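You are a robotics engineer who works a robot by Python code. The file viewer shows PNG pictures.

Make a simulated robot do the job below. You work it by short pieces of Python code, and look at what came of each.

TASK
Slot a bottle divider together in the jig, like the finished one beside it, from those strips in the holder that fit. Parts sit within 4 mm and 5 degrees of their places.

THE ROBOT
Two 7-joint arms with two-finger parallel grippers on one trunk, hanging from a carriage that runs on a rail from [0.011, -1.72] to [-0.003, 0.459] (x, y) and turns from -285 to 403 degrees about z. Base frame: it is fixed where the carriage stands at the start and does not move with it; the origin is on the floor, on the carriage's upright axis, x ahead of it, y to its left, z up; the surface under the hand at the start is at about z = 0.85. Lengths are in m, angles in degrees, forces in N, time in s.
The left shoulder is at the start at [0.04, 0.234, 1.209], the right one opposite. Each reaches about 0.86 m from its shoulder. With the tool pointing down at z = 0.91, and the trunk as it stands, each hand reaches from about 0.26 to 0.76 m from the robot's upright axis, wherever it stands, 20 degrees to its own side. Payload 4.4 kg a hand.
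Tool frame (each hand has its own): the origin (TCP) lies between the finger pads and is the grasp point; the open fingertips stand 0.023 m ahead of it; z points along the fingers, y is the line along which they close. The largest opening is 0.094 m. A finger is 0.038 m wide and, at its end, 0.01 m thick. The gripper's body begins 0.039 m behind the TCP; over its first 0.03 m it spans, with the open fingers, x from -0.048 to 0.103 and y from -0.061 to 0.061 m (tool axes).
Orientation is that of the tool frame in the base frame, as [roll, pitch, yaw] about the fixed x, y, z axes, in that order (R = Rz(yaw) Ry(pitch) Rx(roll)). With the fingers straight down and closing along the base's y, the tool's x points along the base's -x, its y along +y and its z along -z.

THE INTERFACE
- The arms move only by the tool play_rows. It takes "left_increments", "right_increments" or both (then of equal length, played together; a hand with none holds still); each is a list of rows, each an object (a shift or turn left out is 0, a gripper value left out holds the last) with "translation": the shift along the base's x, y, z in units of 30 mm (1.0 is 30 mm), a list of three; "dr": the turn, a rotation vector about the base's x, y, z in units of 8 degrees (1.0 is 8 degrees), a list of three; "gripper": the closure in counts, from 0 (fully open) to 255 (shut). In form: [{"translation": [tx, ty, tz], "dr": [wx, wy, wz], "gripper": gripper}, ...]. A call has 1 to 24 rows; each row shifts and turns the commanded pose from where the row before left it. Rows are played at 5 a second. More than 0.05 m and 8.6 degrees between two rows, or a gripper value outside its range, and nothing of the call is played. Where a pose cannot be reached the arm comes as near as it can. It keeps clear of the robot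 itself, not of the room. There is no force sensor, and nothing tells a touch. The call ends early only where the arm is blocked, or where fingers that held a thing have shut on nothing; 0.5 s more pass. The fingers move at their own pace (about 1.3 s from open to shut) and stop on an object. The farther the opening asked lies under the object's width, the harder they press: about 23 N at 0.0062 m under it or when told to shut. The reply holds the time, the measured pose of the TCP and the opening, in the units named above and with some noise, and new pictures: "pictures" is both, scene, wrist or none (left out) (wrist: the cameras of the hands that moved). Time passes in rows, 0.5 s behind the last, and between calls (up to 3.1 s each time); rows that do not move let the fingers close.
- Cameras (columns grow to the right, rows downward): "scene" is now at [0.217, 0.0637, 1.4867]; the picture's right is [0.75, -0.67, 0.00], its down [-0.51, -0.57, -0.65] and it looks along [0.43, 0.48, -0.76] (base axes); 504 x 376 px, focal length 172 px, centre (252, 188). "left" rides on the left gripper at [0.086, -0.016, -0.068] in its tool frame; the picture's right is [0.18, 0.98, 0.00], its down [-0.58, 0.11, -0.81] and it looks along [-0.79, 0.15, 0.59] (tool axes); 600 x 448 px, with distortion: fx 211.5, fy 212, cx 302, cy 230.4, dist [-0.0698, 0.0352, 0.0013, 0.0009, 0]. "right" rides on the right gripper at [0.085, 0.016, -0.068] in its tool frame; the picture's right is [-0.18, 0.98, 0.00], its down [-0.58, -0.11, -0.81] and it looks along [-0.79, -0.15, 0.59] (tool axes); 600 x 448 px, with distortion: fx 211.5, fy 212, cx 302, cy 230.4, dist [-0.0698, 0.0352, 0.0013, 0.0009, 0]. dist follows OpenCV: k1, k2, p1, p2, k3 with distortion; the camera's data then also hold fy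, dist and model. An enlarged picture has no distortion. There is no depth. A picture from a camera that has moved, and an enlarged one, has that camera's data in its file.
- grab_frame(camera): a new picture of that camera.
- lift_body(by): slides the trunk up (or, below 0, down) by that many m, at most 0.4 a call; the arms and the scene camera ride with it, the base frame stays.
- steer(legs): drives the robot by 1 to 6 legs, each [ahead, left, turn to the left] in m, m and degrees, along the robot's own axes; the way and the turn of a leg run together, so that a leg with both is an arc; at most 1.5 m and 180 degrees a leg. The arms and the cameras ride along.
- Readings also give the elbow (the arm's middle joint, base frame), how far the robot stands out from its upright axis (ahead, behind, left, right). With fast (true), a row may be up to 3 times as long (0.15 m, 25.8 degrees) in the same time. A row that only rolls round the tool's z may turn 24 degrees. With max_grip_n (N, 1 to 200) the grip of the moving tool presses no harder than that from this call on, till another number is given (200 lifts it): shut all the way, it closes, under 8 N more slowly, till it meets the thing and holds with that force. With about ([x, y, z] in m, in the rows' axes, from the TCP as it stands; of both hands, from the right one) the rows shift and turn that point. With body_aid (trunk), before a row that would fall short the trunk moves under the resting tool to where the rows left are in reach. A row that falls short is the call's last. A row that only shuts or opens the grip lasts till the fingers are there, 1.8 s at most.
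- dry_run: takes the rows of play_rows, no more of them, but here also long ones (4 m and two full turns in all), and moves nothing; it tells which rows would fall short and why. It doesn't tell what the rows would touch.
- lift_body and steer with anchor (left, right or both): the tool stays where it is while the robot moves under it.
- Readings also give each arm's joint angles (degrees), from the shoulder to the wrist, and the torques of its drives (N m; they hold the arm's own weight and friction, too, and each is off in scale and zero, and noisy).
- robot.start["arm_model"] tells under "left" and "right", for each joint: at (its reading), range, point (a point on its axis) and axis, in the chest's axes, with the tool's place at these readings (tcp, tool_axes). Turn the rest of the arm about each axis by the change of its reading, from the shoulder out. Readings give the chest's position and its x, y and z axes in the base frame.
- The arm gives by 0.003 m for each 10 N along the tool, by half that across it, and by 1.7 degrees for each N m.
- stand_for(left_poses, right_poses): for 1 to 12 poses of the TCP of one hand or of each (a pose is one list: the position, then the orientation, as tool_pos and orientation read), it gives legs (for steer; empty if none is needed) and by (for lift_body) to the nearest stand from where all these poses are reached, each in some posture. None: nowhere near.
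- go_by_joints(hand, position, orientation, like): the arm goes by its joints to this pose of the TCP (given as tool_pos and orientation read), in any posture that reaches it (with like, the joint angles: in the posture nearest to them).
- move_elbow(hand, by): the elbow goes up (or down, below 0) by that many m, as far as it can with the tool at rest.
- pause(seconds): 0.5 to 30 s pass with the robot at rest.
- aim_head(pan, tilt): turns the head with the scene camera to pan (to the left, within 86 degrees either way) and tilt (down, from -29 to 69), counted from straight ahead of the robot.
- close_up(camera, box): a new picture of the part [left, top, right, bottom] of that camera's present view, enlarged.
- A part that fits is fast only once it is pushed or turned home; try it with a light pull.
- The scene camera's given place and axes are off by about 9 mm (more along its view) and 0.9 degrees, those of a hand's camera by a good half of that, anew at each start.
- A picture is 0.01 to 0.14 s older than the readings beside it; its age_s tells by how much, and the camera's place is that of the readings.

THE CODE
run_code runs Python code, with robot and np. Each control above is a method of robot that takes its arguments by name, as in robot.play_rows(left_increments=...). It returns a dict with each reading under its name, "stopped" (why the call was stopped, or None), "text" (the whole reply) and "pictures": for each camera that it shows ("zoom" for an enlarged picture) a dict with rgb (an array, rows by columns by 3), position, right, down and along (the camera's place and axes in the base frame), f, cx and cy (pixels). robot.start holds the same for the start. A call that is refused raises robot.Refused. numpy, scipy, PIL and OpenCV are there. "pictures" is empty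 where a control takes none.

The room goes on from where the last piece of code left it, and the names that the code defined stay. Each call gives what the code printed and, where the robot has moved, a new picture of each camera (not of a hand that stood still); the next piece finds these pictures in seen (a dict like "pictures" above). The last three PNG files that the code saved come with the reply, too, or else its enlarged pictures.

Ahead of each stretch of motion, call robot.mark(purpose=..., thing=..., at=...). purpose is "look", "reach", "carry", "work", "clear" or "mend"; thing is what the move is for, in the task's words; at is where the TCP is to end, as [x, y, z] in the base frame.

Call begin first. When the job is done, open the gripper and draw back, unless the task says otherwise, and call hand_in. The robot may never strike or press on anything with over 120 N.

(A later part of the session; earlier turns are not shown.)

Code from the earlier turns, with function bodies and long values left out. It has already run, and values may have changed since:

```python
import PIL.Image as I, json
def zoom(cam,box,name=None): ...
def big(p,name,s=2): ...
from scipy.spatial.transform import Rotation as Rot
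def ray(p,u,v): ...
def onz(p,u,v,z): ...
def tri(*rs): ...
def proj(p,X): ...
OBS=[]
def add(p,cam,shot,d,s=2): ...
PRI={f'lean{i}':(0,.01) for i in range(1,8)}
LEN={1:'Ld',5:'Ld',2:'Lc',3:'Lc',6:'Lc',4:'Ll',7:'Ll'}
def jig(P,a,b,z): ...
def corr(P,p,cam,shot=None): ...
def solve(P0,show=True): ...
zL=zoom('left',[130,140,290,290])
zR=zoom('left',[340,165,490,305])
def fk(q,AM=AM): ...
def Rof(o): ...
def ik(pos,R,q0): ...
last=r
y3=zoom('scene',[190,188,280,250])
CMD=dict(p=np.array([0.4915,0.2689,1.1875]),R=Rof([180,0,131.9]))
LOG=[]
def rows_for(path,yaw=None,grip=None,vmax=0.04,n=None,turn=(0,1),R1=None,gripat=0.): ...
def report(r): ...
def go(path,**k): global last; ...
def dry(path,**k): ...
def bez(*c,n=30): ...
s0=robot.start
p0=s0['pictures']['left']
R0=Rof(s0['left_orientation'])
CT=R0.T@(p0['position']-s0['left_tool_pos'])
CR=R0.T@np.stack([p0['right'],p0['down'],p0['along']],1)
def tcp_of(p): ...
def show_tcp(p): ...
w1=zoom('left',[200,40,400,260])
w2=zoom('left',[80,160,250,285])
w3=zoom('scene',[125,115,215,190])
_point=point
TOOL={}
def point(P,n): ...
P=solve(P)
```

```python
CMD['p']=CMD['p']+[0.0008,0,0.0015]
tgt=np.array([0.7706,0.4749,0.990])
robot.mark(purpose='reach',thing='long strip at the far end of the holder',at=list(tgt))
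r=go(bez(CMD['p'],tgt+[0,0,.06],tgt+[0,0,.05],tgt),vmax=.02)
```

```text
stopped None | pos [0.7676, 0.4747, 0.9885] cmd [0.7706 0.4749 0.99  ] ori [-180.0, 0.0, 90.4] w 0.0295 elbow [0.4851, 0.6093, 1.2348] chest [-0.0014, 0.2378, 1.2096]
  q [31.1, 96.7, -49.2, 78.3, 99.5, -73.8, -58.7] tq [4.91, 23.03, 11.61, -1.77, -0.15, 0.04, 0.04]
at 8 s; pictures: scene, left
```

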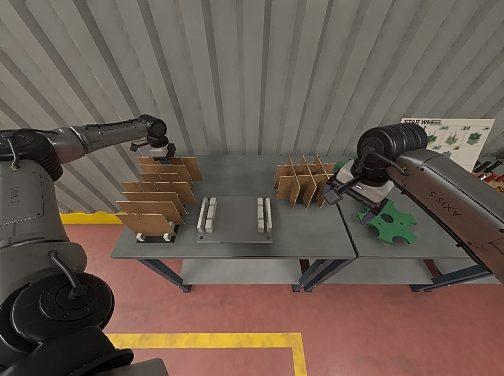

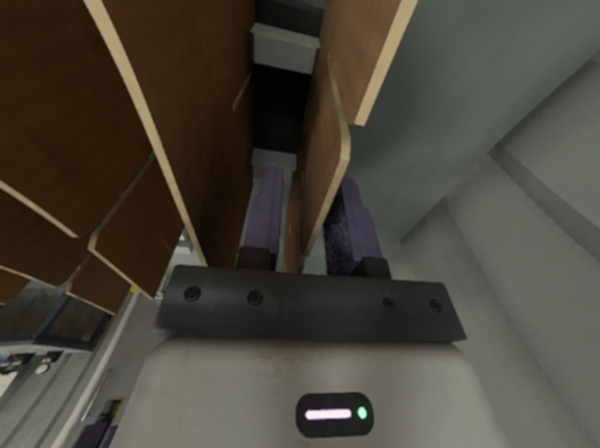

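```python
show_tcp(seen['left'])
v1=zoom('left',[200,10,420,280]); big(v1,'a.png')
from PIL import ImageDraw
def overlay(p,cam,X,name,s=2,shot=None,lines=()):
    im=I.fromarray(p['rgb']); im=im.resize((im.width*s,im.height*s),I.LANCZOS);d=ImageDraw.Draw(im);q=corr(P,p,cam,shot)
    for u,v in (proj(q,X)*s if len(X) else []): d.ellipse([u-3,v-3,u+3,v+3],outline=(0,255,255))
    for a,b in lines:
        d.line([tuple(x) for x in proj(q,np.linspace(a,b,12))*s],fill=(0,255,0))
    im.save(name)
overlay(v1,'left',[point(P,n) for n in('T:7:1:+','T:7:1:-','T:7:0:+','T:7:0:-','S:7:R:b','S:6:R:b')],'a.png')
def fkbase(r):
    p,R,_=fk(r['left_joint angles']);C=np.array(r['chest axes']).T
    return C@p+r['chest position'],Rot.from_matrix(C@R).as_euler('xyz',degrees=True)
for _,_,rr in LOG: print(fkbase(rr),rr['left_tool_pos'],rr['clock'])
```

```text
tcp [0.7692 0.4732 0.9882] [179.9495  -0.0969  90.4577] cmd [0.7706 0.4749 0.99  ]
(array([0.7783, 0.4808, 1.0683]), array([-179.9734,   -0.0016,   90.4711])) [0.7786, 0.4789, 1.0683] 6.8
(array([0.7691, 0.4764, 0.9895]), array([179.986 ,  -0.0796,  90.6465])) [0.7676, 0.4747, 0.9885] 8.2
at 8 s; pictures: a.png
```

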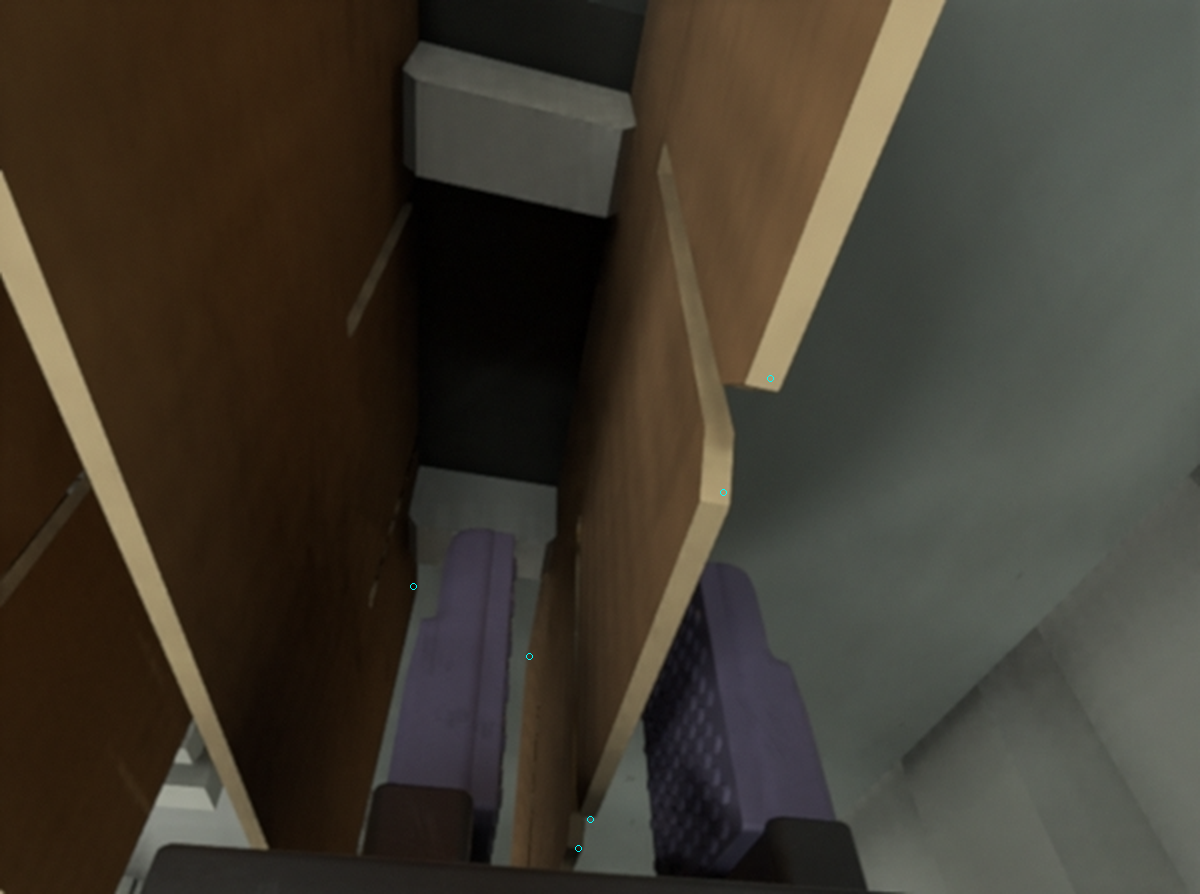

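```python
CMD['p']=CMD['p']-[0.0008,0,0.0015]
def grip(g,**k):
    global last
    r=robot.play_rows(left_increments=[{'gripper':g}],**k);last=r;LOG.append((CMD['p'].copy(),CMD['R'].copy(),r));report(r);return r
r=grip(255)
```

```text
stopped None | pos [0.7685, 0.4753, 0.9885] cmd [0.7698 0.4749 0.9885] ori [179.8, 0.0, 90.5] w 0.0023 elbow [0.4818, 0.6072, 1.2351] chest [-0.0012, 0.2379, 1.2096]
  q [31.1, 96.7, -49.2, 78.4, 99.5, -73.6, -58.8] tq [5.24, 22.23, 11.57, -2.25, 0.01, -0.54, 0.02]
at 9 s; pictures: scene, left
```

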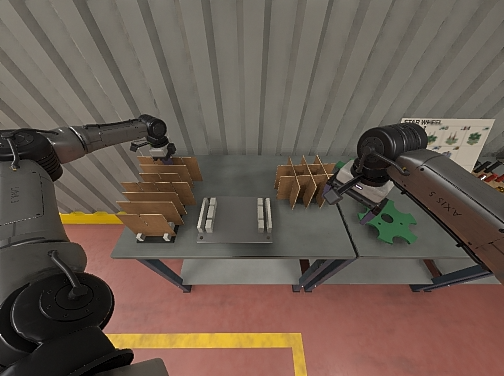

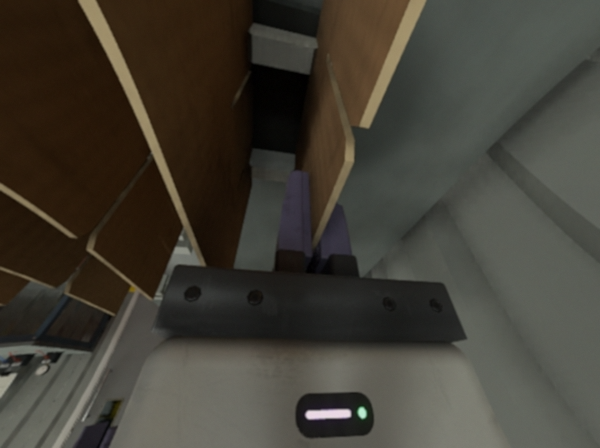

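```python
v2=zoom('left',[200,10,420,280])
def clearance(rows,L,drop=.128):
    p=CMD['p'].copy();R=CMD['R'].copy();out=[]
    for row in rows:
        p=p+np.array(row['translation'])*.03;R=Rot.from_rotvec(np.array(row['dr'])*8,degrees=True).as_matrix()@R
        E=p+np.outer(np.linspace(-L/2,L/2,40),R[:,0])+R[:,2]*drop;best=(9,None)
        for name,(lo,hi) in OBST.items():
            d=np.linalg.norm(np.maximum(0,np.maximum(np.array(lo)-E,E-np.array(hi))),axis=1).min()
            if d<best[0]:best=(d,name)
        print(p.round(3),round(np.degrees(np.arctan2(R[1,0],R[0,0])),1),round(best[0],3),best[1])
OBST={i:([P[f'x{i}']-.005,P[f'y{i}']-P[LEN[i]]/2,.85],[P[f'x{i}']+.005,P[f'y{i}']+P[LEN[i]]/2,1.011]) for i in range(1,7)}
OBST['jig']=([.5,.03,.85],[.64,.315,.901])
YAW=90+np.degrees(P['ja'])
tgt=jig(P,P['p']/2,0,1.037);a=CMD['p']+[.0007,0,.045]
path=[CMD['p']+[.0007,0,.005],a]+bez(a,a+[0,0,.1],a+[0,-.03,.19],a+[0,-.13,.16],tgt+[0,0,.14],tgt+[0,0,.06],tgt)
rows,_,_=rows_for(path,yaw=YAW);print(len(rows));clearance(rows,.25);dry(path,yaw=YAW)
```

```text
19
[0.77  0.475 0.993] 90.4 0.045 6
[0.77  0.475 1.007] 90.4 0.045 6
[0.77  0.475 1.029] 90.4 0.045 6
[0.77  0.474 1.061] 90.4 0.045 6
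[0.77  0.467 1.098] 90.4 0.045 6
[0.768 0.453 1.133] 90.4 0.042 6
[0.761 0.427 1.16 ] 90.4 0.041 6
[0.749 0.394 1.174] 90.4 0.042 6
[0.732 0.361 1.179] 90.4 0.04 6
[0.714 0.327 1.177] 90.4 0.038 6
[0.695 0.295 1.172] 90.4 0.037 5
[0.674 0.265 1.162] 90.4 0.025 5
[0.653 0.237 1.148] 90.4 0.025 4
[0.633 0.211 1.13 ] 90.4 0.015 4
[0.615 0.189 1.105] 90.4 0.036 4
[0.604 0.178 1.077] 90.4 0.048 jig
[0.601 0.175 1.055] 90.4 0.026 jig
[0.601 0.174 1.042] 90.4 0.013 jig
[0.601 0.174 1.037] 90.4 0.008 jig
19 rows every row is in reach
at 9 s; pictures: scene, 040_zoom.png
```

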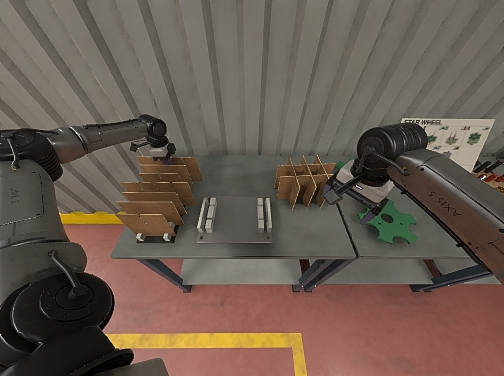

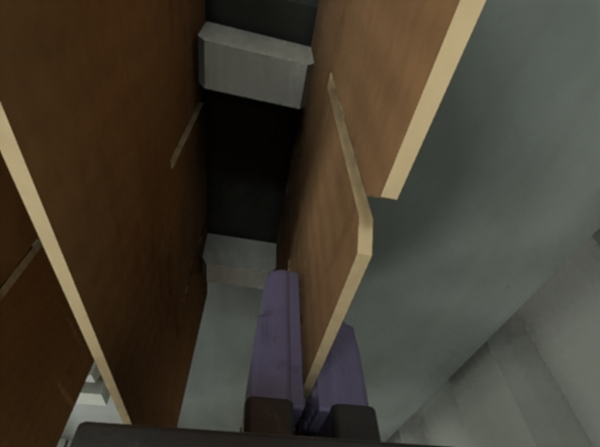

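```python
def simrows(rows,r):
    C=np.array(r['chest axes']).T;c=np.array(r['chest position']);q=np.array(r['left_joint angles'],float)
    p,R,_=fk(q);out=[]
    for row in rows:
        for k in range(4):
            p=p+C.T@np.array(row['translation'])*.03/4;R=Rot.from_rotvec(C.T@np.array(row['dr'])*2,degrees=True).as_matrix()@R
            for it in range(3):
                p0,R0_,pl=fk(q);e=np.r_[p-p0,Rot.from_matrix(R@R0_.T).as_rotvec()]
                J=np.zeros((6,7))
                for j in range(7):
                    dq=q.copy();dq[j]+=.01;p1,R1,_=fk(dq);J[:,j]=np.r_[p1-p0,Rot.from_matrix(R1@R0_.T).as_rotvec()]/.01
                q=q+np.linalg.pinv(J)@e
        out.append((q.copy(),C@fk(q)[2][3]+c))
    return out
o=simrows([{'translation':list((LOG[1][0]-LOG[0][0])/.03/4),'dr':[0,0,0]}]*4,LOG[0][2]);print(o[-1],LOG[1][2]['left_joint angles'])
path=[CMD['p']+[.0007,0,.005],a]+bez(a,a+[0,0,.1],a+[0,-.03,.18],a+[0,-.15,.15],tgt+[0,0,.16],tgt+[0,0,.10],tgt)
rows,_,_=rows_for(path,yaw=YAW);print(len(rows));clearance(rows,.25)
for q,e in simrows(rows,last)[::3]: print(q.round(0),e)
```

```text
(array([ 31.3434,  96.4291, -48.5095,  77.7434,  99.2665, -74.7192, -59.133 ]), array([0.484 , 0.6091, 1.2364])) [31.1, 96.7, -49.2, 78.3, 99.5, -73.8, -58.7]
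19
[0.77  0.475 0.993] 90.4 0.045 6
[0.77  0.475 1.007] 90.4 0.045 6
[0.77  0.475 1.03 ] 90.4 0.045 6
[0.77  0.473 1.063] 90.4 0.045 6
[0.77  0.466 1.1  ] 90.4 0.045 6
[0.767 0.448 1.135] 90.4 0.042 6
[0.759 0.419 1.159] 90.4 0.039 6
[0.747 0.385 1.172] 90.4 0.04 6
[0.731 0.351 1.179] 90.4 0.04 6
[0.712 0.317 1.18 ] 90.4 0.041 6
[0.691 0.284 1.177] 90.4 0.04 5
[0.669 0.253 1.171] 90.4 0.038 5
[0.646 0.224 1.159] 90.4 0.026 4
[0.625 0.199 1.14 ] 90.4 0.026 4
[0.608 0.181 1.11 ] 90.4 0.045 4
[0.602 0.175 1.079] 90.4 0.05 jig
[0.601 0.174 1.056] 90.4 0.027 jig
[0.601 0.174 1.042] 90.4 0.013 jig
[0.601 0.174 1.037] 90.4 0.008 jig
[ 31.  97. -49.  78.  99. -74. -59.] [0.4831 0.61   1.2386]
[ 34.  99. -42.  79.  99. -84. -58.] [0.4761 0.6155 1.2543]
[  40.   89.  -20.   81.   86. -109.  -50.] [0.5002 0.5905 1.2166]
[  52.   75.  -19.   93.   81. -123.  -33.] [0.5345 0.5305 1.168 ]
[  54.   65.  -22.  104.   82. -126.  -14.] [0.5511 0.4743 1.1329]
[  45.   60.  -25.  112.   78. -119.   -5.] [0.5432 0.4602 1.0904]
[  39.   61.  -26.  112.   74. -114.   -6.] [0.5352 0.471  1.0774]
at 9 s; pictures: none, as the robot has not moved
```

```python
robot.mark(purpose='carry',thing='long strip to the far slots of the jig',at=list(jig(P,P['p']/2,0,.9885)))
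r=robot.move_elbow(hand='left',by=0.10);last=r;LOG.append((CMD['p'].copy(),CMD['R'].copy(),r));report(r)
for q,e in simrows(rows,last)[::3]: print(q.round(0),e)
```

```text
stopped None | pos [0.7687, 0.4748, 0.9883] cmd [0.7698 0.4749 0.9885] ori [179.8, 0.0, 90.5] w 0.0022 elbow [0.5076, 0.5403, 1.3346] chest [-0.001, 0.2376, 1.2091]
  q [-19.7, 114.9, -29.4, 78.3, 132.5, -51.8, -70.7] tq [6.38, 23.73, 6.73, -5.63, 0.02, -0.55, 0.11]
[-19. 115. -30.  78. 133. -52. -71.] [0.5063 0.5403 1.3378]
[-12. 121. -33.  79. 136. -58. -72.] [0.4877 0.5387 1.3769]
[-10. 130. -28.  81. 140. -66. -68.] [0.4651 0.5122 1.4309]
[-13. 139. -20.  92. 144. -62. -56.] [0.4497 0.466  1.4711]
[-18. 147. -12. 104. 147. -53. -44.] [0.4394 0.4097 1.4954]
[-29. 152.  -8. 112. 146. -38. -35.] [0.4584 0.3456 1.4815]
[-35. 152.  -8. 112. 145. -32. -34.] [0.4755 0.3253 1.4618]
at 11 s; pictures: scene
```

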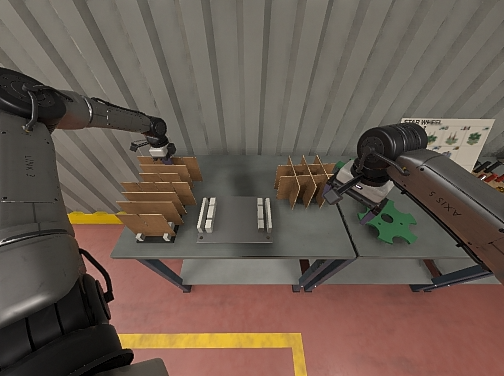

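```python
t=robot.dry_run(left_increments=rows)['text'];print(t)
if 'every row' in t: r=go(path,yaw=YAW)
```

```text
every row is in reach
stopped None | pos [0.6004, 0.1754, 1.0374] cmd [0.6009 0.174  1.037 ] ori [180.0, 0.0, 90.5] w 0.0022 elbow [0.519, 0.4189, 1.4007] chest [-0.0016, 0.236, 1.2113]
  q [-35.0, 132.4, 8.3, 112.4, 115.7, -49.2, -12.0] tq [11.11, 12.09, 8.81, -4.68, -0.13, -0.02, 0.0]
at 15 s; pictures: scene, left
```

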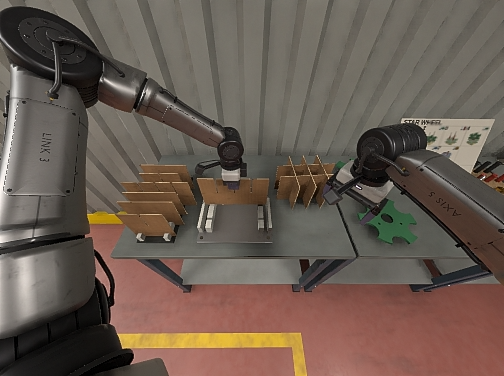

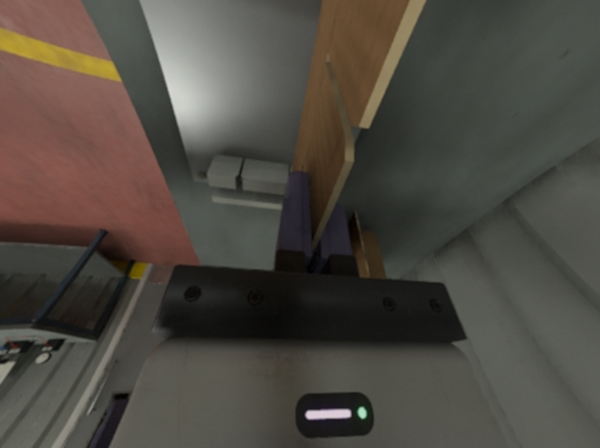

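```python
u1=zoom('left',[180,20,400,230]); show_tcp(u1)
u2=zoom('scene',[190,172,280,240])
JN=[f'J:{s}:{b}:{e}:{i}' for s in 'LR' for b in '012s' for e in 'nf' for i in 'io']
def held(L,pos=None,R=None,top=.0221,off=0):
    pos=CMD['p'] if pos is None else pos;R=CMD['R'] if R is None else R
    return [pos+R@np.array([off+sx*L/2,-.0015,z]) for sx,z in((1,-top),(-1,-top),(-1,.1495-top),(1,.1495-top))]
H=held(P['Ll']);overlay(u2,'scene',[point(P,n) for n in JN]+H,'b.png',shot=1)
H=held(P['Ll'],*tcp_of(u1));overlay(u1,'left',[point(P,n) for n in JN]+list(np.linspace(H[2],H[3],12)),'a.png')
print(u2['position'],y3['position'],u2['along'],y3['along'])
```

```text
tcp [0.601  0.1753 1.0377] [179.9559  -0.0317  90.5054] cmd [0.6009 0.174  1.037 ]
[0.1907 0.1178 1.4875] [0.1906 0.1175 1.4867] [ 0.6451  0.0016 -0.7641] [ 0.6451  0.0013 -0.7641]
at 15 s; pictures: b.png, a.png
```

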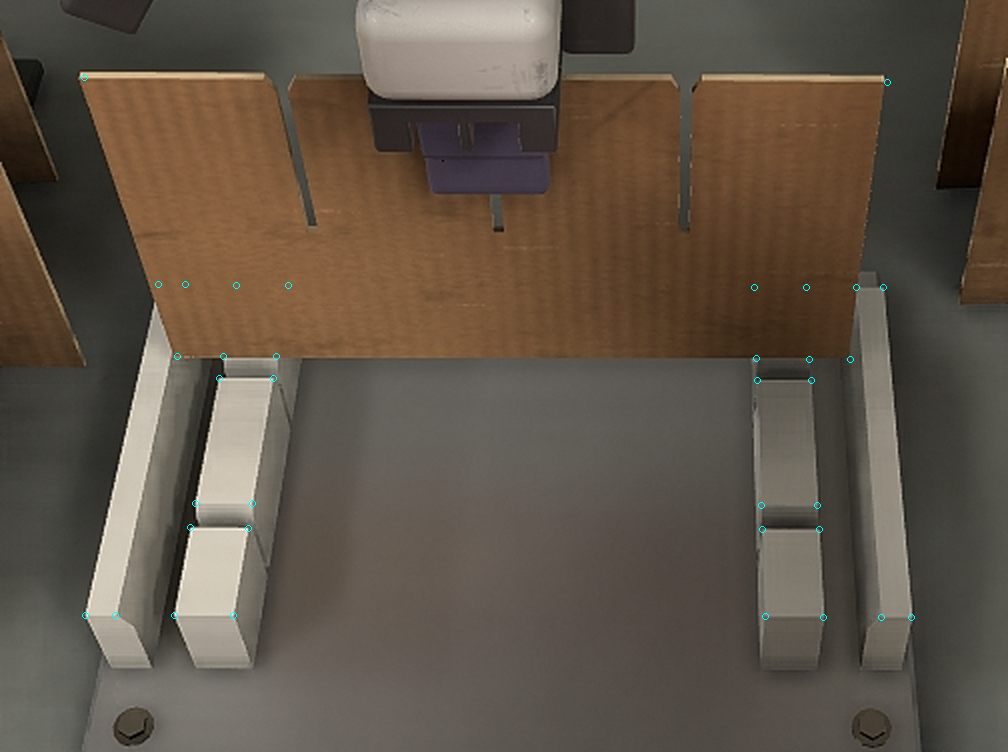

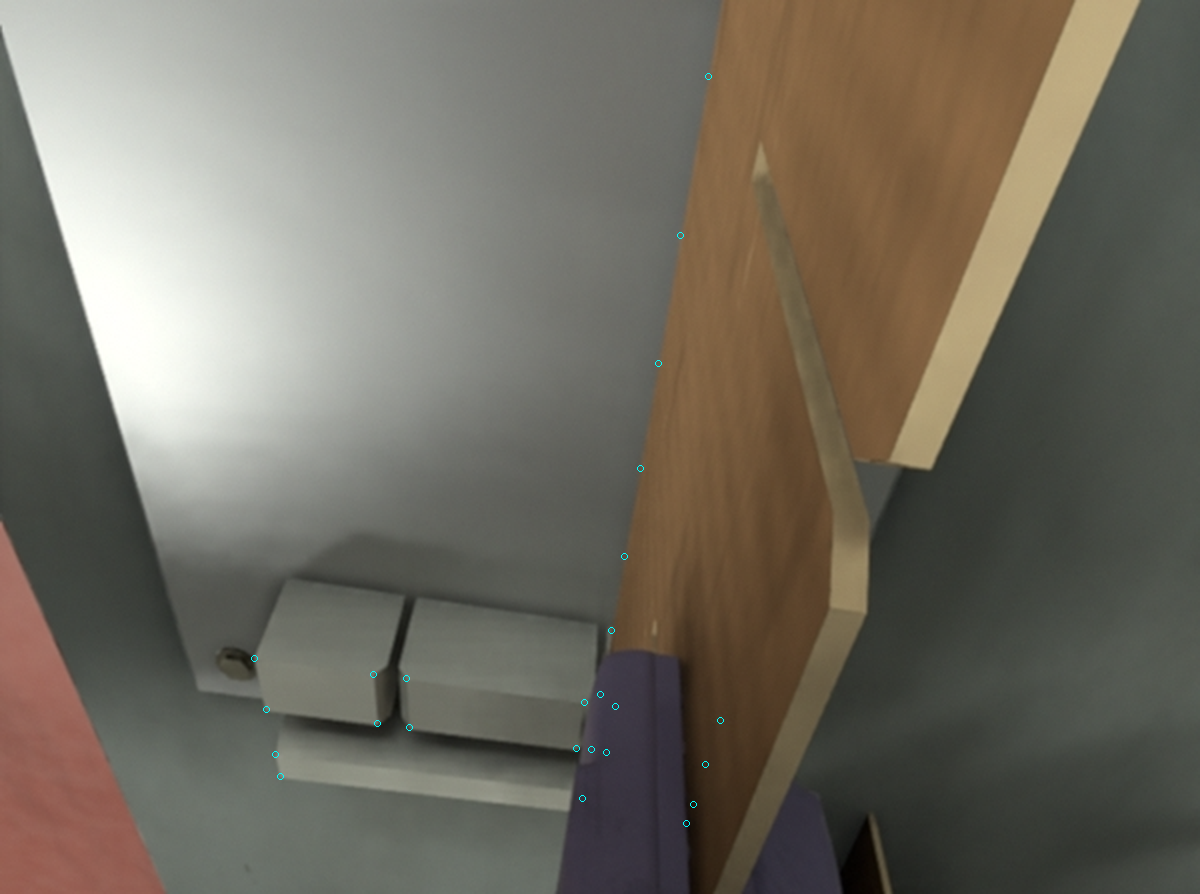

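```python
t1=CMD['p']+[0.0003,-0.0008,0];t1[2]=.9872
robot.mark(purpose='carry',thing='long strip to the far slots of the jig',at=list(t1))
r=go([t1+[0,0,.045],t1],n=8)
```

```text
stopped None | pos [0.6022, 0.1754, 0.9885] cmd [0.6012 0.1732 0.9872] ori [-179.7, 0.0, 90.4] w 0.0022 elbow [0.5326, 0.3975, 1.381] chest [-0.0012, 0.2365, 1.2093]
  q [-42.3, 133.2, 8.4, 111.2, 112.9, -43.2, -10.4] tq [9.79, 9.06, 6.47, -4.98, -0.51, 0.17, 0.0]
at 17 s; pictures: scene, left
```

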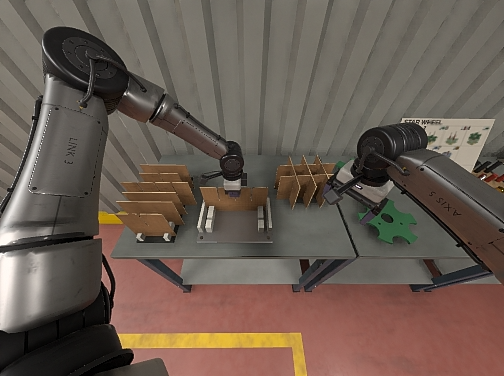

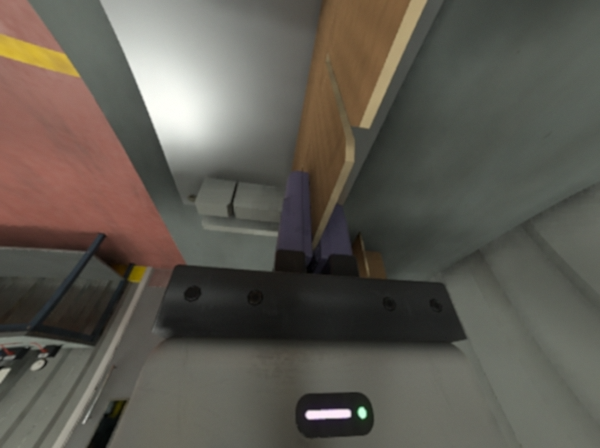

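```python
u3=zoom('scene',[190,178,280,245]);show_tcp(seen['left'])
Hh=[jig(P,P['p']/2-.0015,s*.1245,z) for s in(1,-1) for z in(P['pz'],P['pz']+.1495)]
overlay(u3,'scene',[point(P,n) for n in JN]+Hh,'b.png',shot=1)
```

```text
tcp [0.6025 0.173  0.9887] [-179.7039   -0.1113   90.2792] cmd [0.6012 0.1732 0.9872]
at 17 s; pictures: b.png
```

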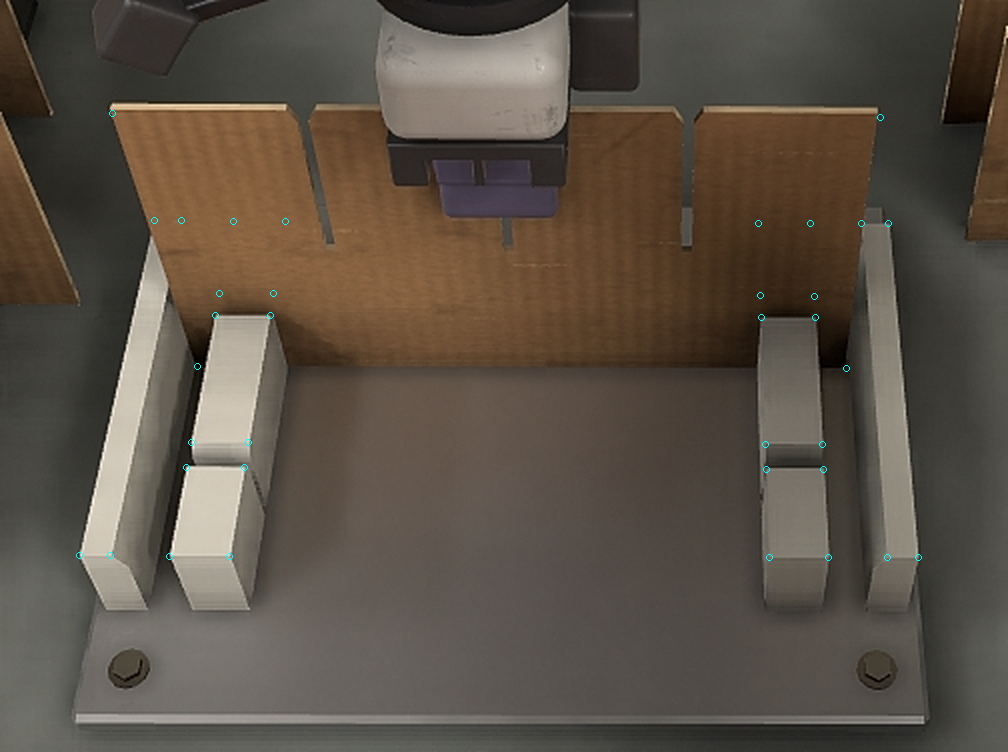

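```python
robot.mark(purpose='clear',thing='first long strip in the jig',at=list(CMD['p']+[0,0,.07]))
grip(174)
tgt=np.array([0.6268,0.4741,0.9885]);c=CMD['p']
path=bez(c,c+[0,0,.09],c+[0,0.02,.11],tgt+[0,-.1,.11],tgt+[0,0,.11],tgt+[0,0,.08],tgt)
rows,_,_=rows_for(path,yaw=90.45);print(np.cumsum([x['translation'] for x in rows],0)*.03+c)
t=robot.dry_run(left_increments=rows)['text'];print(t)
robot.mark(purpose='reach',thing='second long strip in the holder',at=list(tgt))
if 'every row' in t and last['left_gripper_width']>.025: r=go(path,yaw=90.45)
```

```text
stopped None | pos [0.6038, 0.1741, 0.9859] cmd [0.6012 0.1732 0.9872] ori [179.9, 0.0, 90.4] w 0.0303 elbow [0.5299, 0.3938, 1.3822] chest [-0.0012, 0.2363, 1.2091]
  q [-42.5, 133.5, 8.2, 111.2, 112.2, -42.6, -9.8] tq [12.32, 10.94, 7.57, -3.36, -0.17, 0.01, 0.05]
[[0.6012 0.1734 0.9936]
 [0.6013 0.1746 1.0126]
 [0.6021 0.1838 1.0428]
 [0.6051 0.2126 1.0684]
 [0.6089 0.2494 1.0809]
 [0.6128 0.2879 1.0872]
 [0.6165 0.3269 1.0897]
 [0.6199 0.3659 1.0891]
 [0.6229 0.4047 1.0848]
 [0.6254 0.4419 1.073 ]
 [0.6266 0.468  1.0451]
 [0.6268 0.4736 1.014 ]
 [0.6268 0.4741 0.9949]
 [0.6268 0.4741 0.9885]]
every row is in reach
stopped None | pos [0.6259, 0.4751, 0.9872] cmd [0.6268 0.4741 0.9885] ori [179.9, 0.0, 90.4] w 0.0303 elbow [0.4299, 0.6131, 1.3691] chest [-0.0012, 0.2362, 1.2097]
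  q [17.6, 119.8, -59.7, 112.1, 108.4, -45.6, -47.1] tq [2.01, 20.92, 8.32, -2.98, -0.19, 0.03, 0.04]
at 22 s; pictures: scene, left
```

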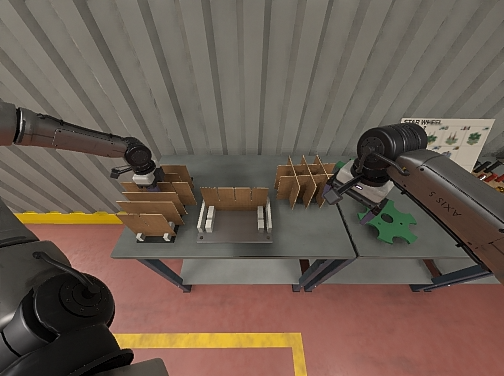

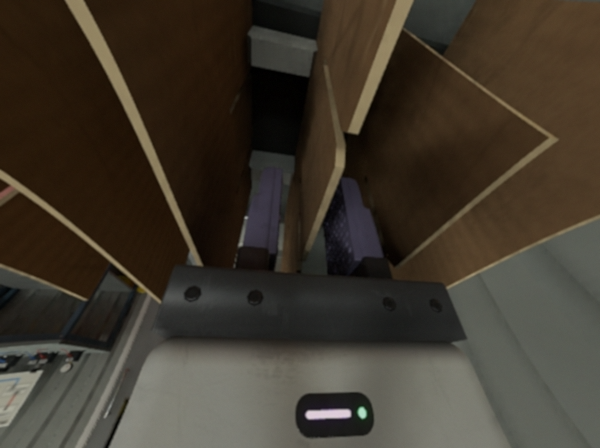

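```python
grip(255)
OBST.pop(4);OBST['long1']=([.596,.049,.85],[.606,.299,1.011])
tgt=jig(P,-P['p']/2,0,1.037)+[-.0007,-.0008,0];a=CMD['p']+[0,0,.045]
path=[a]+bez(a,a+[0,0,.11],a+[0,-.02,.18],a+[0,-.1,.15],tgt+[0,0,.17],tgt+[0,0,.12],tgt)
rows,_,_=rows_for(path,yaw=YAW);print(len(rows));clearance(rows,.25);print(robot.dry_run(left_increments=rows)['text'])
```

```text
stopped None | pos [0.6258, 0.475, 0.9871] cmd [0.6268 0.4741 0.9885] ori [179.9, 0.0, 90.4] w 0.0025 elbow [0.4299, 0.6131, 1.3691] chest [-0.0012, 0.2363, 1.2097]
  q [17.6, 119.8, -59.7, 112.1, 108.4, -45.6, -47.0] tq [2.24, 21.07, 8.53, -3.3, -0.14, -0.06, 0.03]
19
[0.627 0.474 0.993] 90.4 0.034 jig
[0.627 0.474 1.007] 90.4 0.034 jig
[0.627 0.474 1.029] 90.4 0.034 jig
[0.627 0.473 1.061] 90.4 0.04 5
[0.627 0.469 1.098] 90.4 0.04 5
[0.625 0.457 1.134] 90.4 0.039 long1
[0.621 0.432 1.161] 90.4 0.029 long1
[0.614 0.399 1.177] 90.4 0.039 long1
[0.604 0.363 1.184] 90.4 0.045 long1
[0.594 0.327 1.185] 90.4 0.046 long1
[0.582 0.291 1.183] 90.4 0.044 3
[0.57  0.256 1.176] 90.4 0.037 3
[0.557 0.223 1.164] 90.4 0.043 3
[0.546 0.195 1.142] 90.4 0.049 long1
[0.54  0.179 1.109] 90.4 0.056 long1
[0.538 0.174 1.078] 90.4 0.049 jig
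[0.537 0.173 1.055] 90.4 0.026 jig
[0.537 0.173 1.042] 90.4 0.013 jig
[0.537 0.173 1.037] 90.4 0.008 jig
every row is in reach
at 23 s; pictures: scene, left
```

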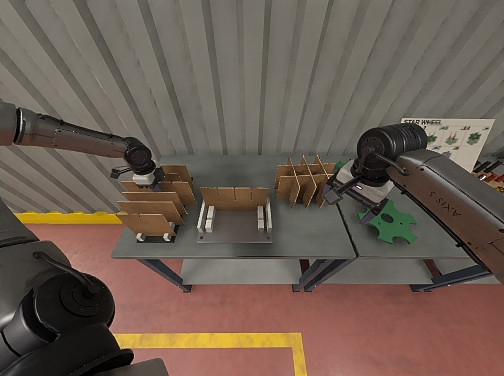

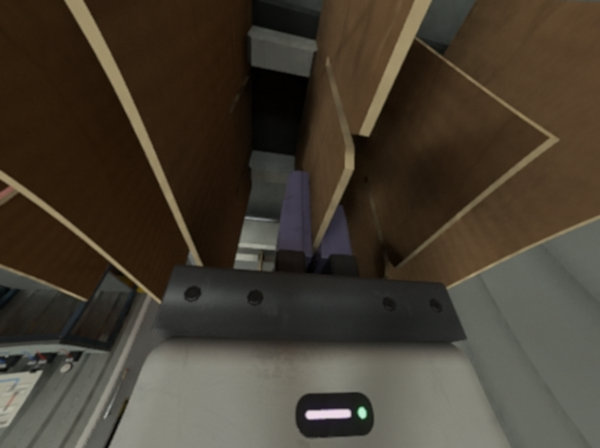

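```python
robot.mark(purpose='carry',thing='second long strip to the near slots of the jig',at=[tgt[0],tgt[1],.987])
r=go(path,yaw=YAW)
u1=zoom('left',[180,20,400,230]); show_tcp(u1)
u2=zoom('scene',[190,178,280,245])
H=held(.249,top=.0233);overlay(u2,'scene',[point(P,n) for n in JN]+H,'b.png',shot=1)
H=held(.249,*tcp_of(u1),top=.0233);overlay(u1,'left',[point(P,n) for n in JN]+list(np.linspace(H[2],H[3],12)),'a.png')
```

```text
stopped None | pos [0.5388, 0.1748, 1.0378] cmd [0.5371 0.1728 1.037 ] ori [179.9, 0.0, 90.4] w 0.0024 elbow [0.5124, 0.4237, 1.4105] chest [-0.0012, 0.2364, 1.2093]
  q [-32.1, 132.7, 9.4, 123.8, 108.9, -47.9, 1.1] tq [10.83, 11.42, 8.17, -3.62, -0.17, -0.02, 0.04]
tcp [0.5376 0.1746 1.0374] [179.8333  -0.0377  90.2837] cmd [0.5371 0.1728 1.037 ]
at 27 s; pictures: scene, left, b.png, a.png
```

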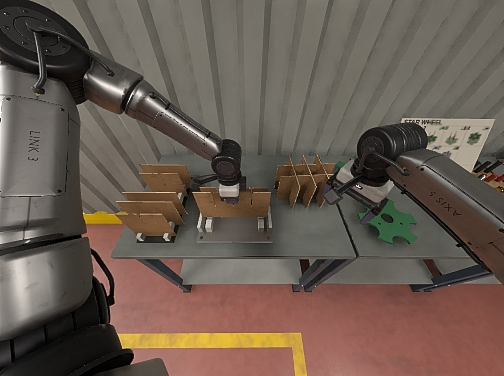

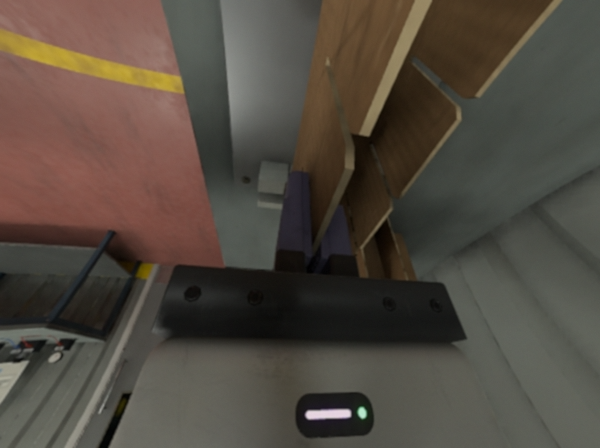

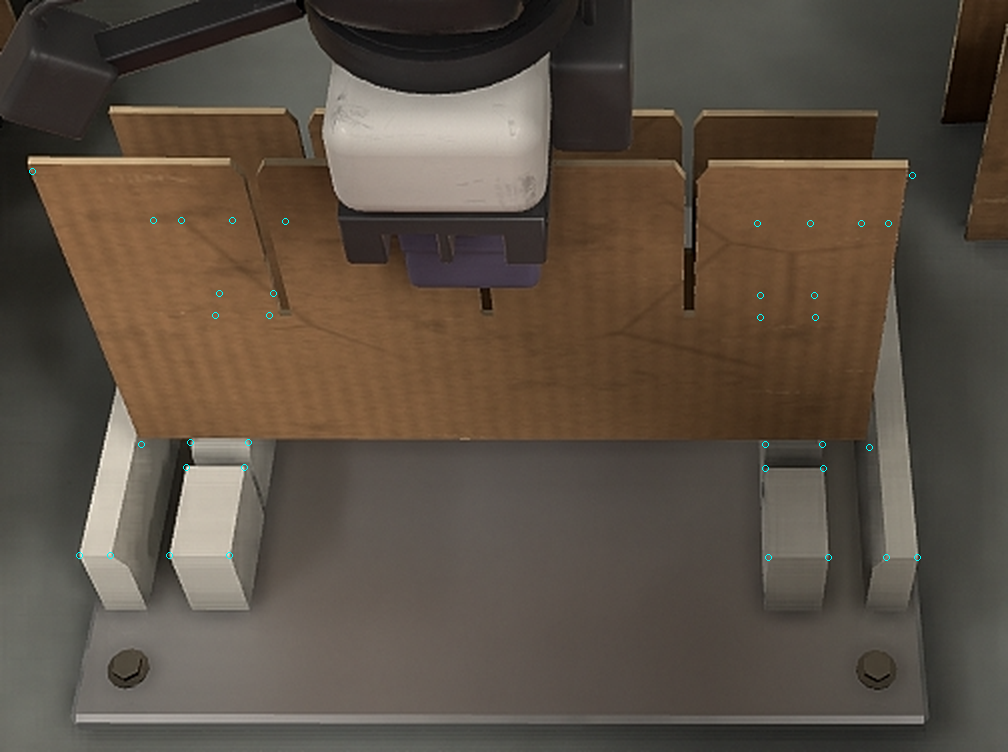

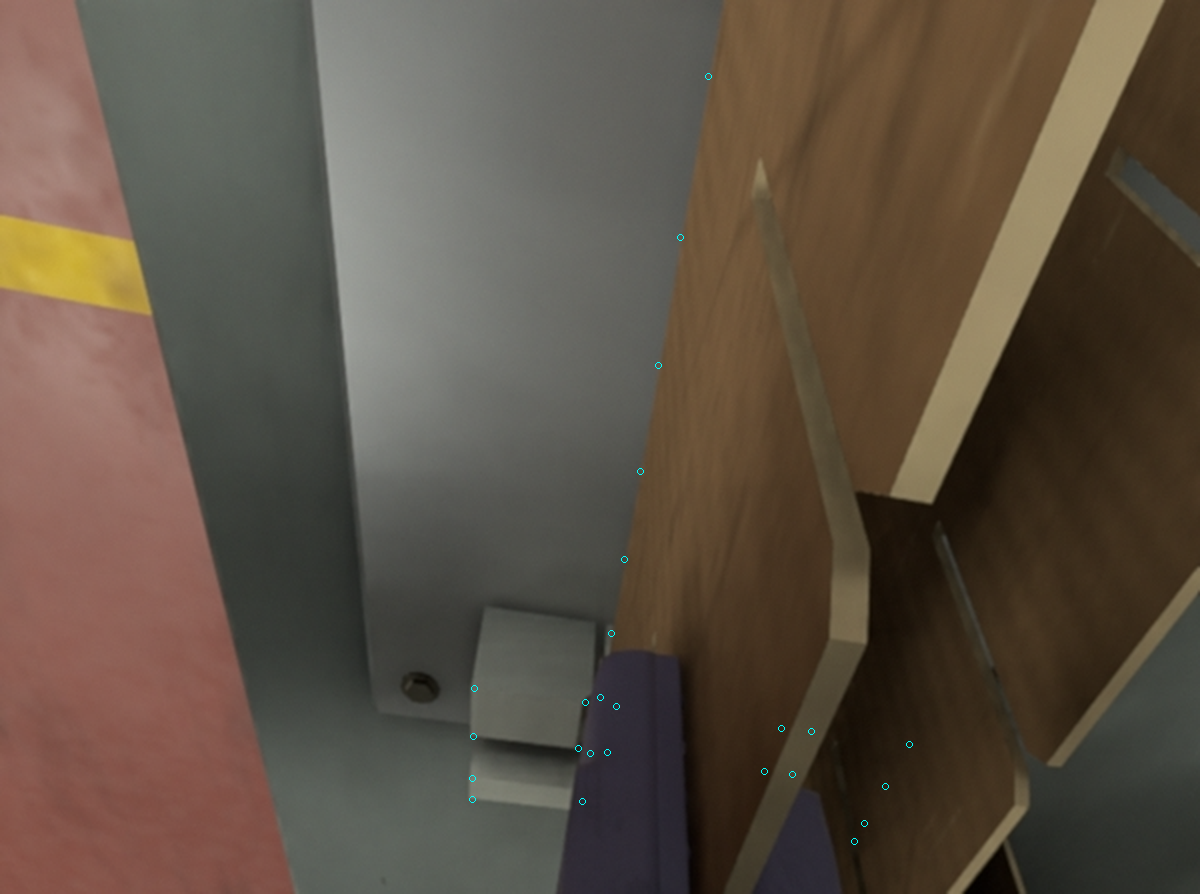

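```python
t1=CMD['p']+[-0.0018,0,0];t1[2]=.9865
robot.mark(purpose='carry',thing='second long strip to the near slots of the jig',at=list(t1))
r=go([t1+[0,0,.045],t1],n=8)
u3=zoom('scene',[190,178,280,245])
Hh=[jig(P,k*P['p']/2-.0015,s*.1245,z) for k in(1,-1) for s in(1,-1) for z in(P['pz'],P['pz']+.1495)]
overlay(u3,'scene',Hh,'b.png',shot=1)
```

```text
stopped None | pos [0.538, 0.173, 0.9868] cmd [0.5353 0.1728 0.9865] ori [179.8, 0.0, 90.4] w 0.0024 elbow [0.5315, 0.4016, 1.379] chest [-0.0012, 0.2364, 1.2092]
  q [-41.3, 131.9, 11.5, 123.1, 100.4, -43.8, 7.1] tq [10.07, 8.72, 7.65, -2.64, 0.07, -0.02, -0.12]
at 29 s; pictures: scene, left, b.png
```

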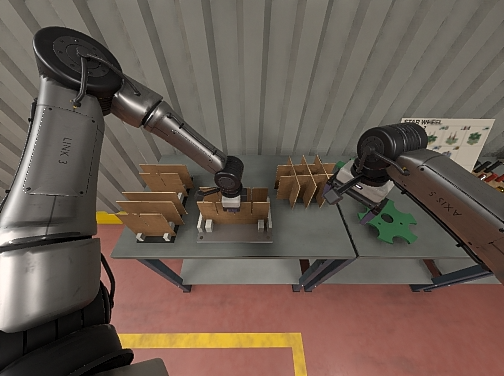

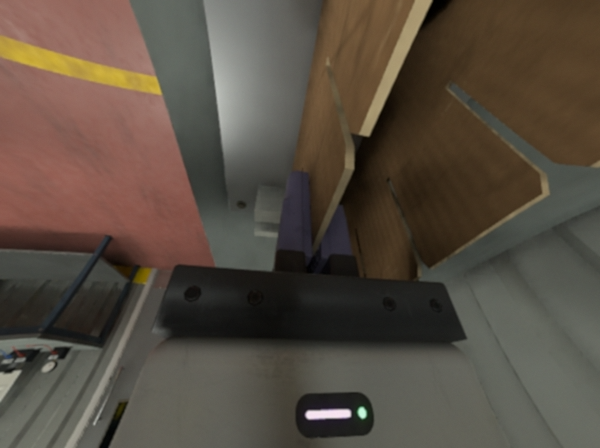

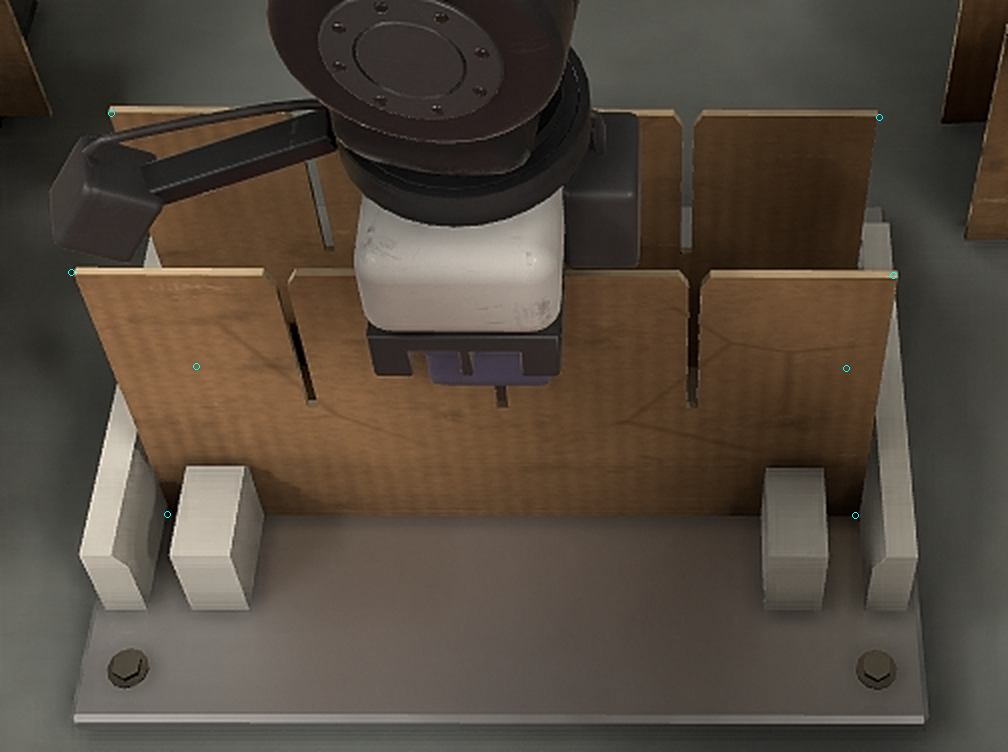

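```python
robot.mark(purpose='clear',thing='second long strip in the jig',at=list(CMD['p']+[0,0,.07]))
grip(174)
tgt=np.array([0.5310,0.4730,0.9895]);c=CMD['p']
path=bez(c,c+[0,0,.09],c+[0,0.02,.11],tgt+[0,-.1,.11],tgt+[0,0,.11],tgt+[0,0,.08],tgt)
rows,_,_=rows_for(path,yaw=90.45)
t=robot.dry_run(left_increments=rows)['text'];print(t)
robot.mark(purpose='reach',thing='first cross strip in the holder',at=list(tgt))
if 'every row' in t and last['left_gripper_width']>.025: r=go(path,yaw=90.45)
u4=zoom('scene',[190,178,280,245]);overlay(u4,'scene',Hh,'b.png',shot=1)
c1=zoom('left',[200,0,460,280]);show_tcp(c1);overlay(c1,'left',[point(P,'S:2:R:b'),point(P,'S:2:L:t')],'a.png')
```

```text
stopped None | pos [0.5362, 0.1731, 0.985] cmd [0.5353 0.1728 0.9865] ori [179.9, 0.0, 90.4] w 0.0301 elbow [0.5321, 0.4039, 1.3798] chest [-0.0012, 0.2363, 1.2091]
  q [-41.5, 131.9, 11.5, 123.0, 100.4, -43.7, 7.1] tq [11.45, 10.2, 7.86, -2.25, -0.12, -0.06, 0.02]
every row is in reach
stopped None | pos [0.5342, 0.4765, 0.9913] cmd [0.531  0.473  0.9895] ori [179.9, 0.0, 90.4] w 0.0301 elbow [0.3799, 0.641, 1.3891] chest [-0.0012, 0.2363, 1.209]
  q [28.9, 126.5, -71.6, 129.6, 96.0, -43.2, -35.0] tq [-0.48, 16.82, 7.28, -2.15, -0.2, 0.04, 0.03]
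tcp [0.5349 0.4756 0.9911] [179.7913  -0.2099  90.2601] cmd [0.531  0.473  0.9895]
at 33 s; pictures: scene, left, b.png, a.png
```

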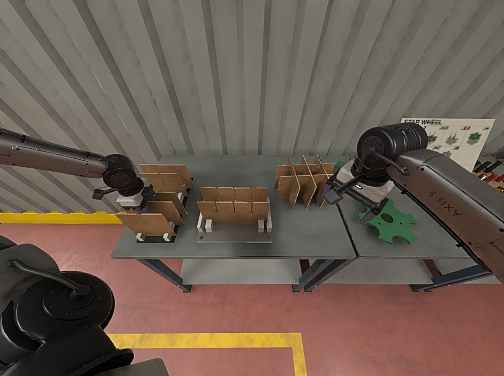

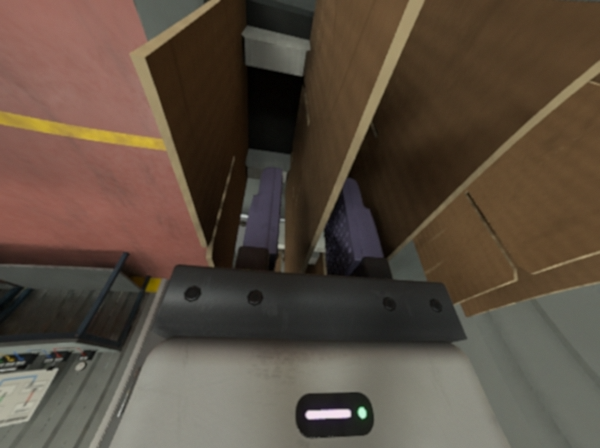

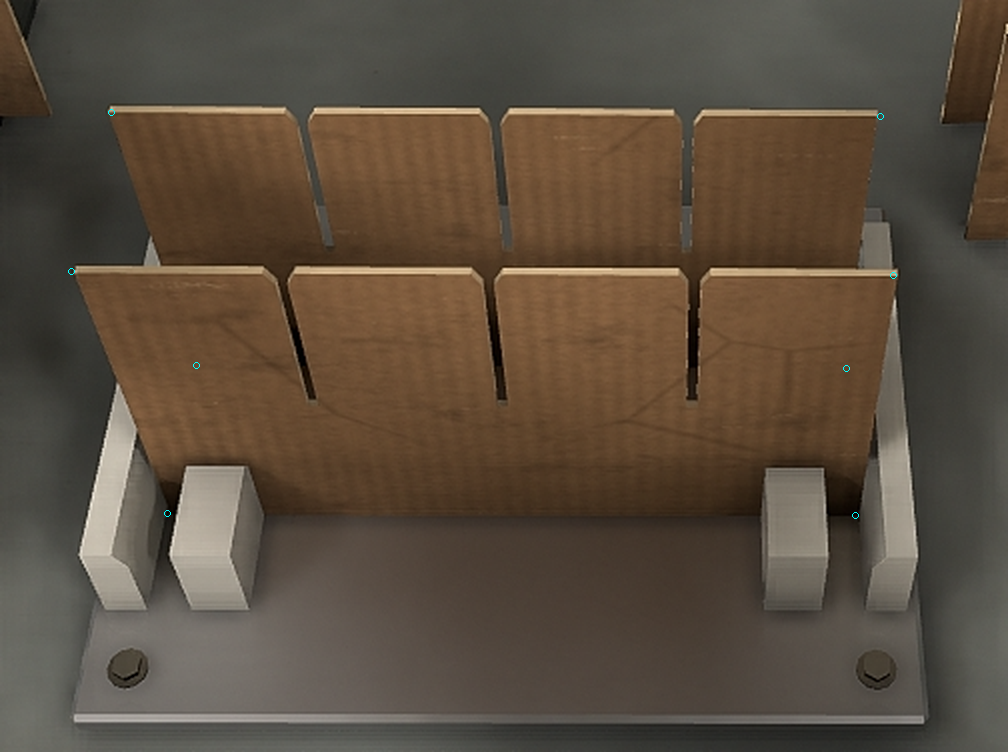

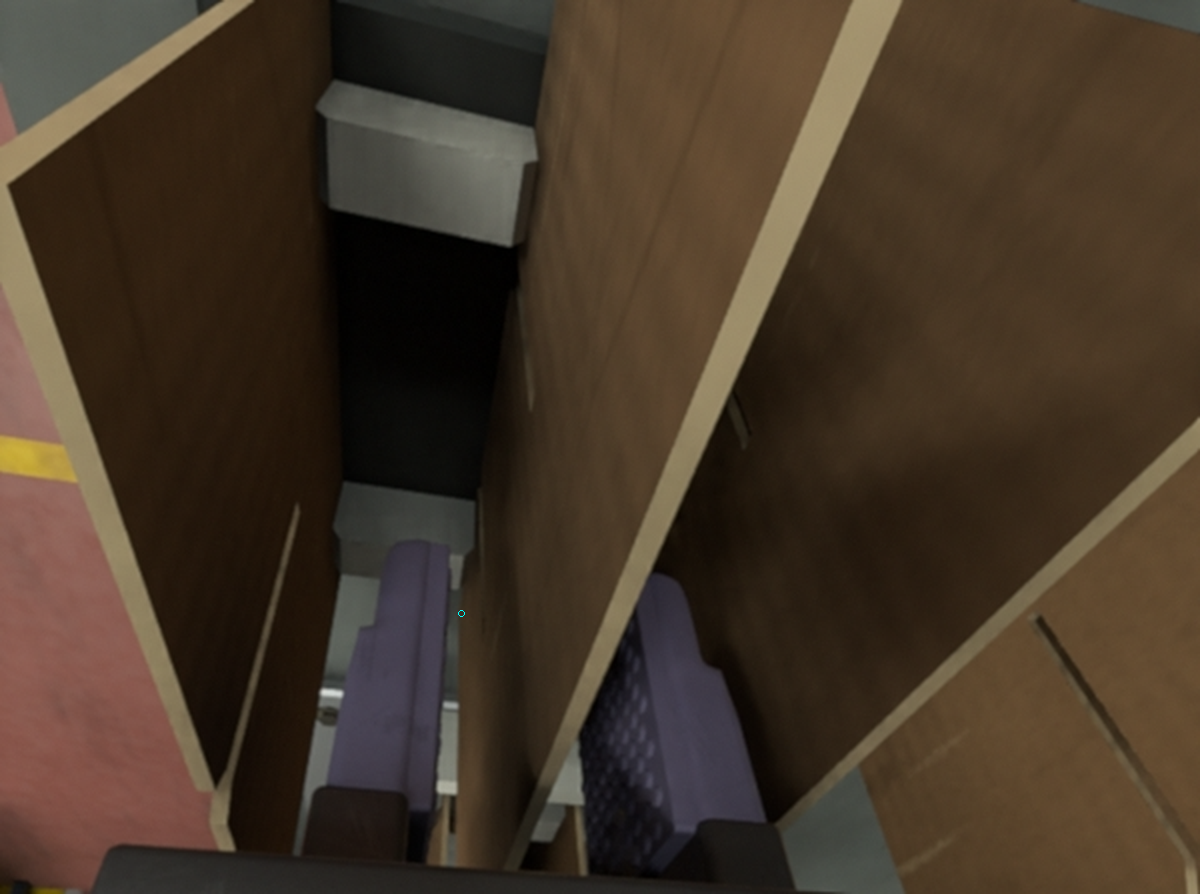

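```python
for p_,_,rr in LOG: print(p_,np.array(rr['left_tool_pos'])-p_,fkbase(rr)[0]-p_)
CMD['p']=np.array([0.5345,0.476,0.9912]);tg=np.array([0.5312,0.4736,0.9895])
r=robot.play_rows(left_increments=[{'translation':[float(x) for x in (tg-CMD['p'])/.03]},{'gripper':255}]);last=r;CMD['p']=tg;LOG.append((tg.copy(),CMD['R'].copy(),r));report(r)
c2=zoom('left',[200,0,460,280]);show_tcp(c2);overlay(c2,'left',[point(P,'S:2:R:b'),point(P,'S:2:L:t')],'a.png')
```

```text
[0.7775 0.4796 1.065 ] [ 0.0011 -0.0007  0.0033] [0.0008 0.0012 0.0033]
[0.7706 0.4749 0.99  ] [-0.003  -0.0002 -0.0015] [-0.0015  0.0015 -0.0005]
[0.7698 0.4749 0.9885] [-0.0013  0.0004  0.    ] [-0.0003  0.0007  0.0011]
[0.7698 0.4749 0.9885] [-0.0011 -0.0001 -0.0002] [0.     0.0013 0.0006]
[0.6009 0.174  1.037 ] [-0.0005  0.0014  0.0004] [-0.0003  0.0007  0.0013]
[0.6012 0.1732 0.9872] [0.001  0.0022 0.0013] [0.0007 0.0014 0.0017]
[0.6012 0.1732 0.9872] [ 0.0026  0.0009 -0.0013] [ 0.0019  0.0008 -0.    ]
[0.6268 0.4741 0.9885] [-0.0009  0.001  -0.0013] [-0.0004  0.0005 -0.0012]
[0.6268 0.4741 0.9885] [-0.001   0.0009 -0.0014] [-0.0004  0.0007 -0.0012]
[0.5371 0.1728 1.037 ] [0.0017 0.002  0.0008] [0.0014 0.002  0.0015]
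[0.5353 0.1728 0.9865] [0.0027 0.0002 0.0003] [0.0013 0.0003 0.0007]
[0.5353 0.1728 0.9865] [ 0.0009  0.0003 -0.0015] [ 0.0015  0.0003 -0.0006]
[0.531  0.473  0.9895] [0.0032 0.0035 0.0018] [0.0036 0.0026 0.0015]
stopped None | pos [0.5302, 0.473, 0.9893] cmd [0.5312 0.4736 0.9895] ori [179.9, 0.0, 90.4] w 0.0022 elbow [0.3785, 0.6407, 1.3887] chest [-0.0012, 0.2363, 1.209]
  q [28.6, 126.4, -71.4, 130.6, 94.8, -42.9, -33.3] tq [0.26, 16.98, 7.53, -1.72, -0.11, -0.08, 0.0]
tcp [0.5302 0.4718 0.9895] [179.7722  -0.1999  90.3251] cmd [0.5312 0.4736 0.9895]
at 34 s; pictures: scene, left, a.png
```

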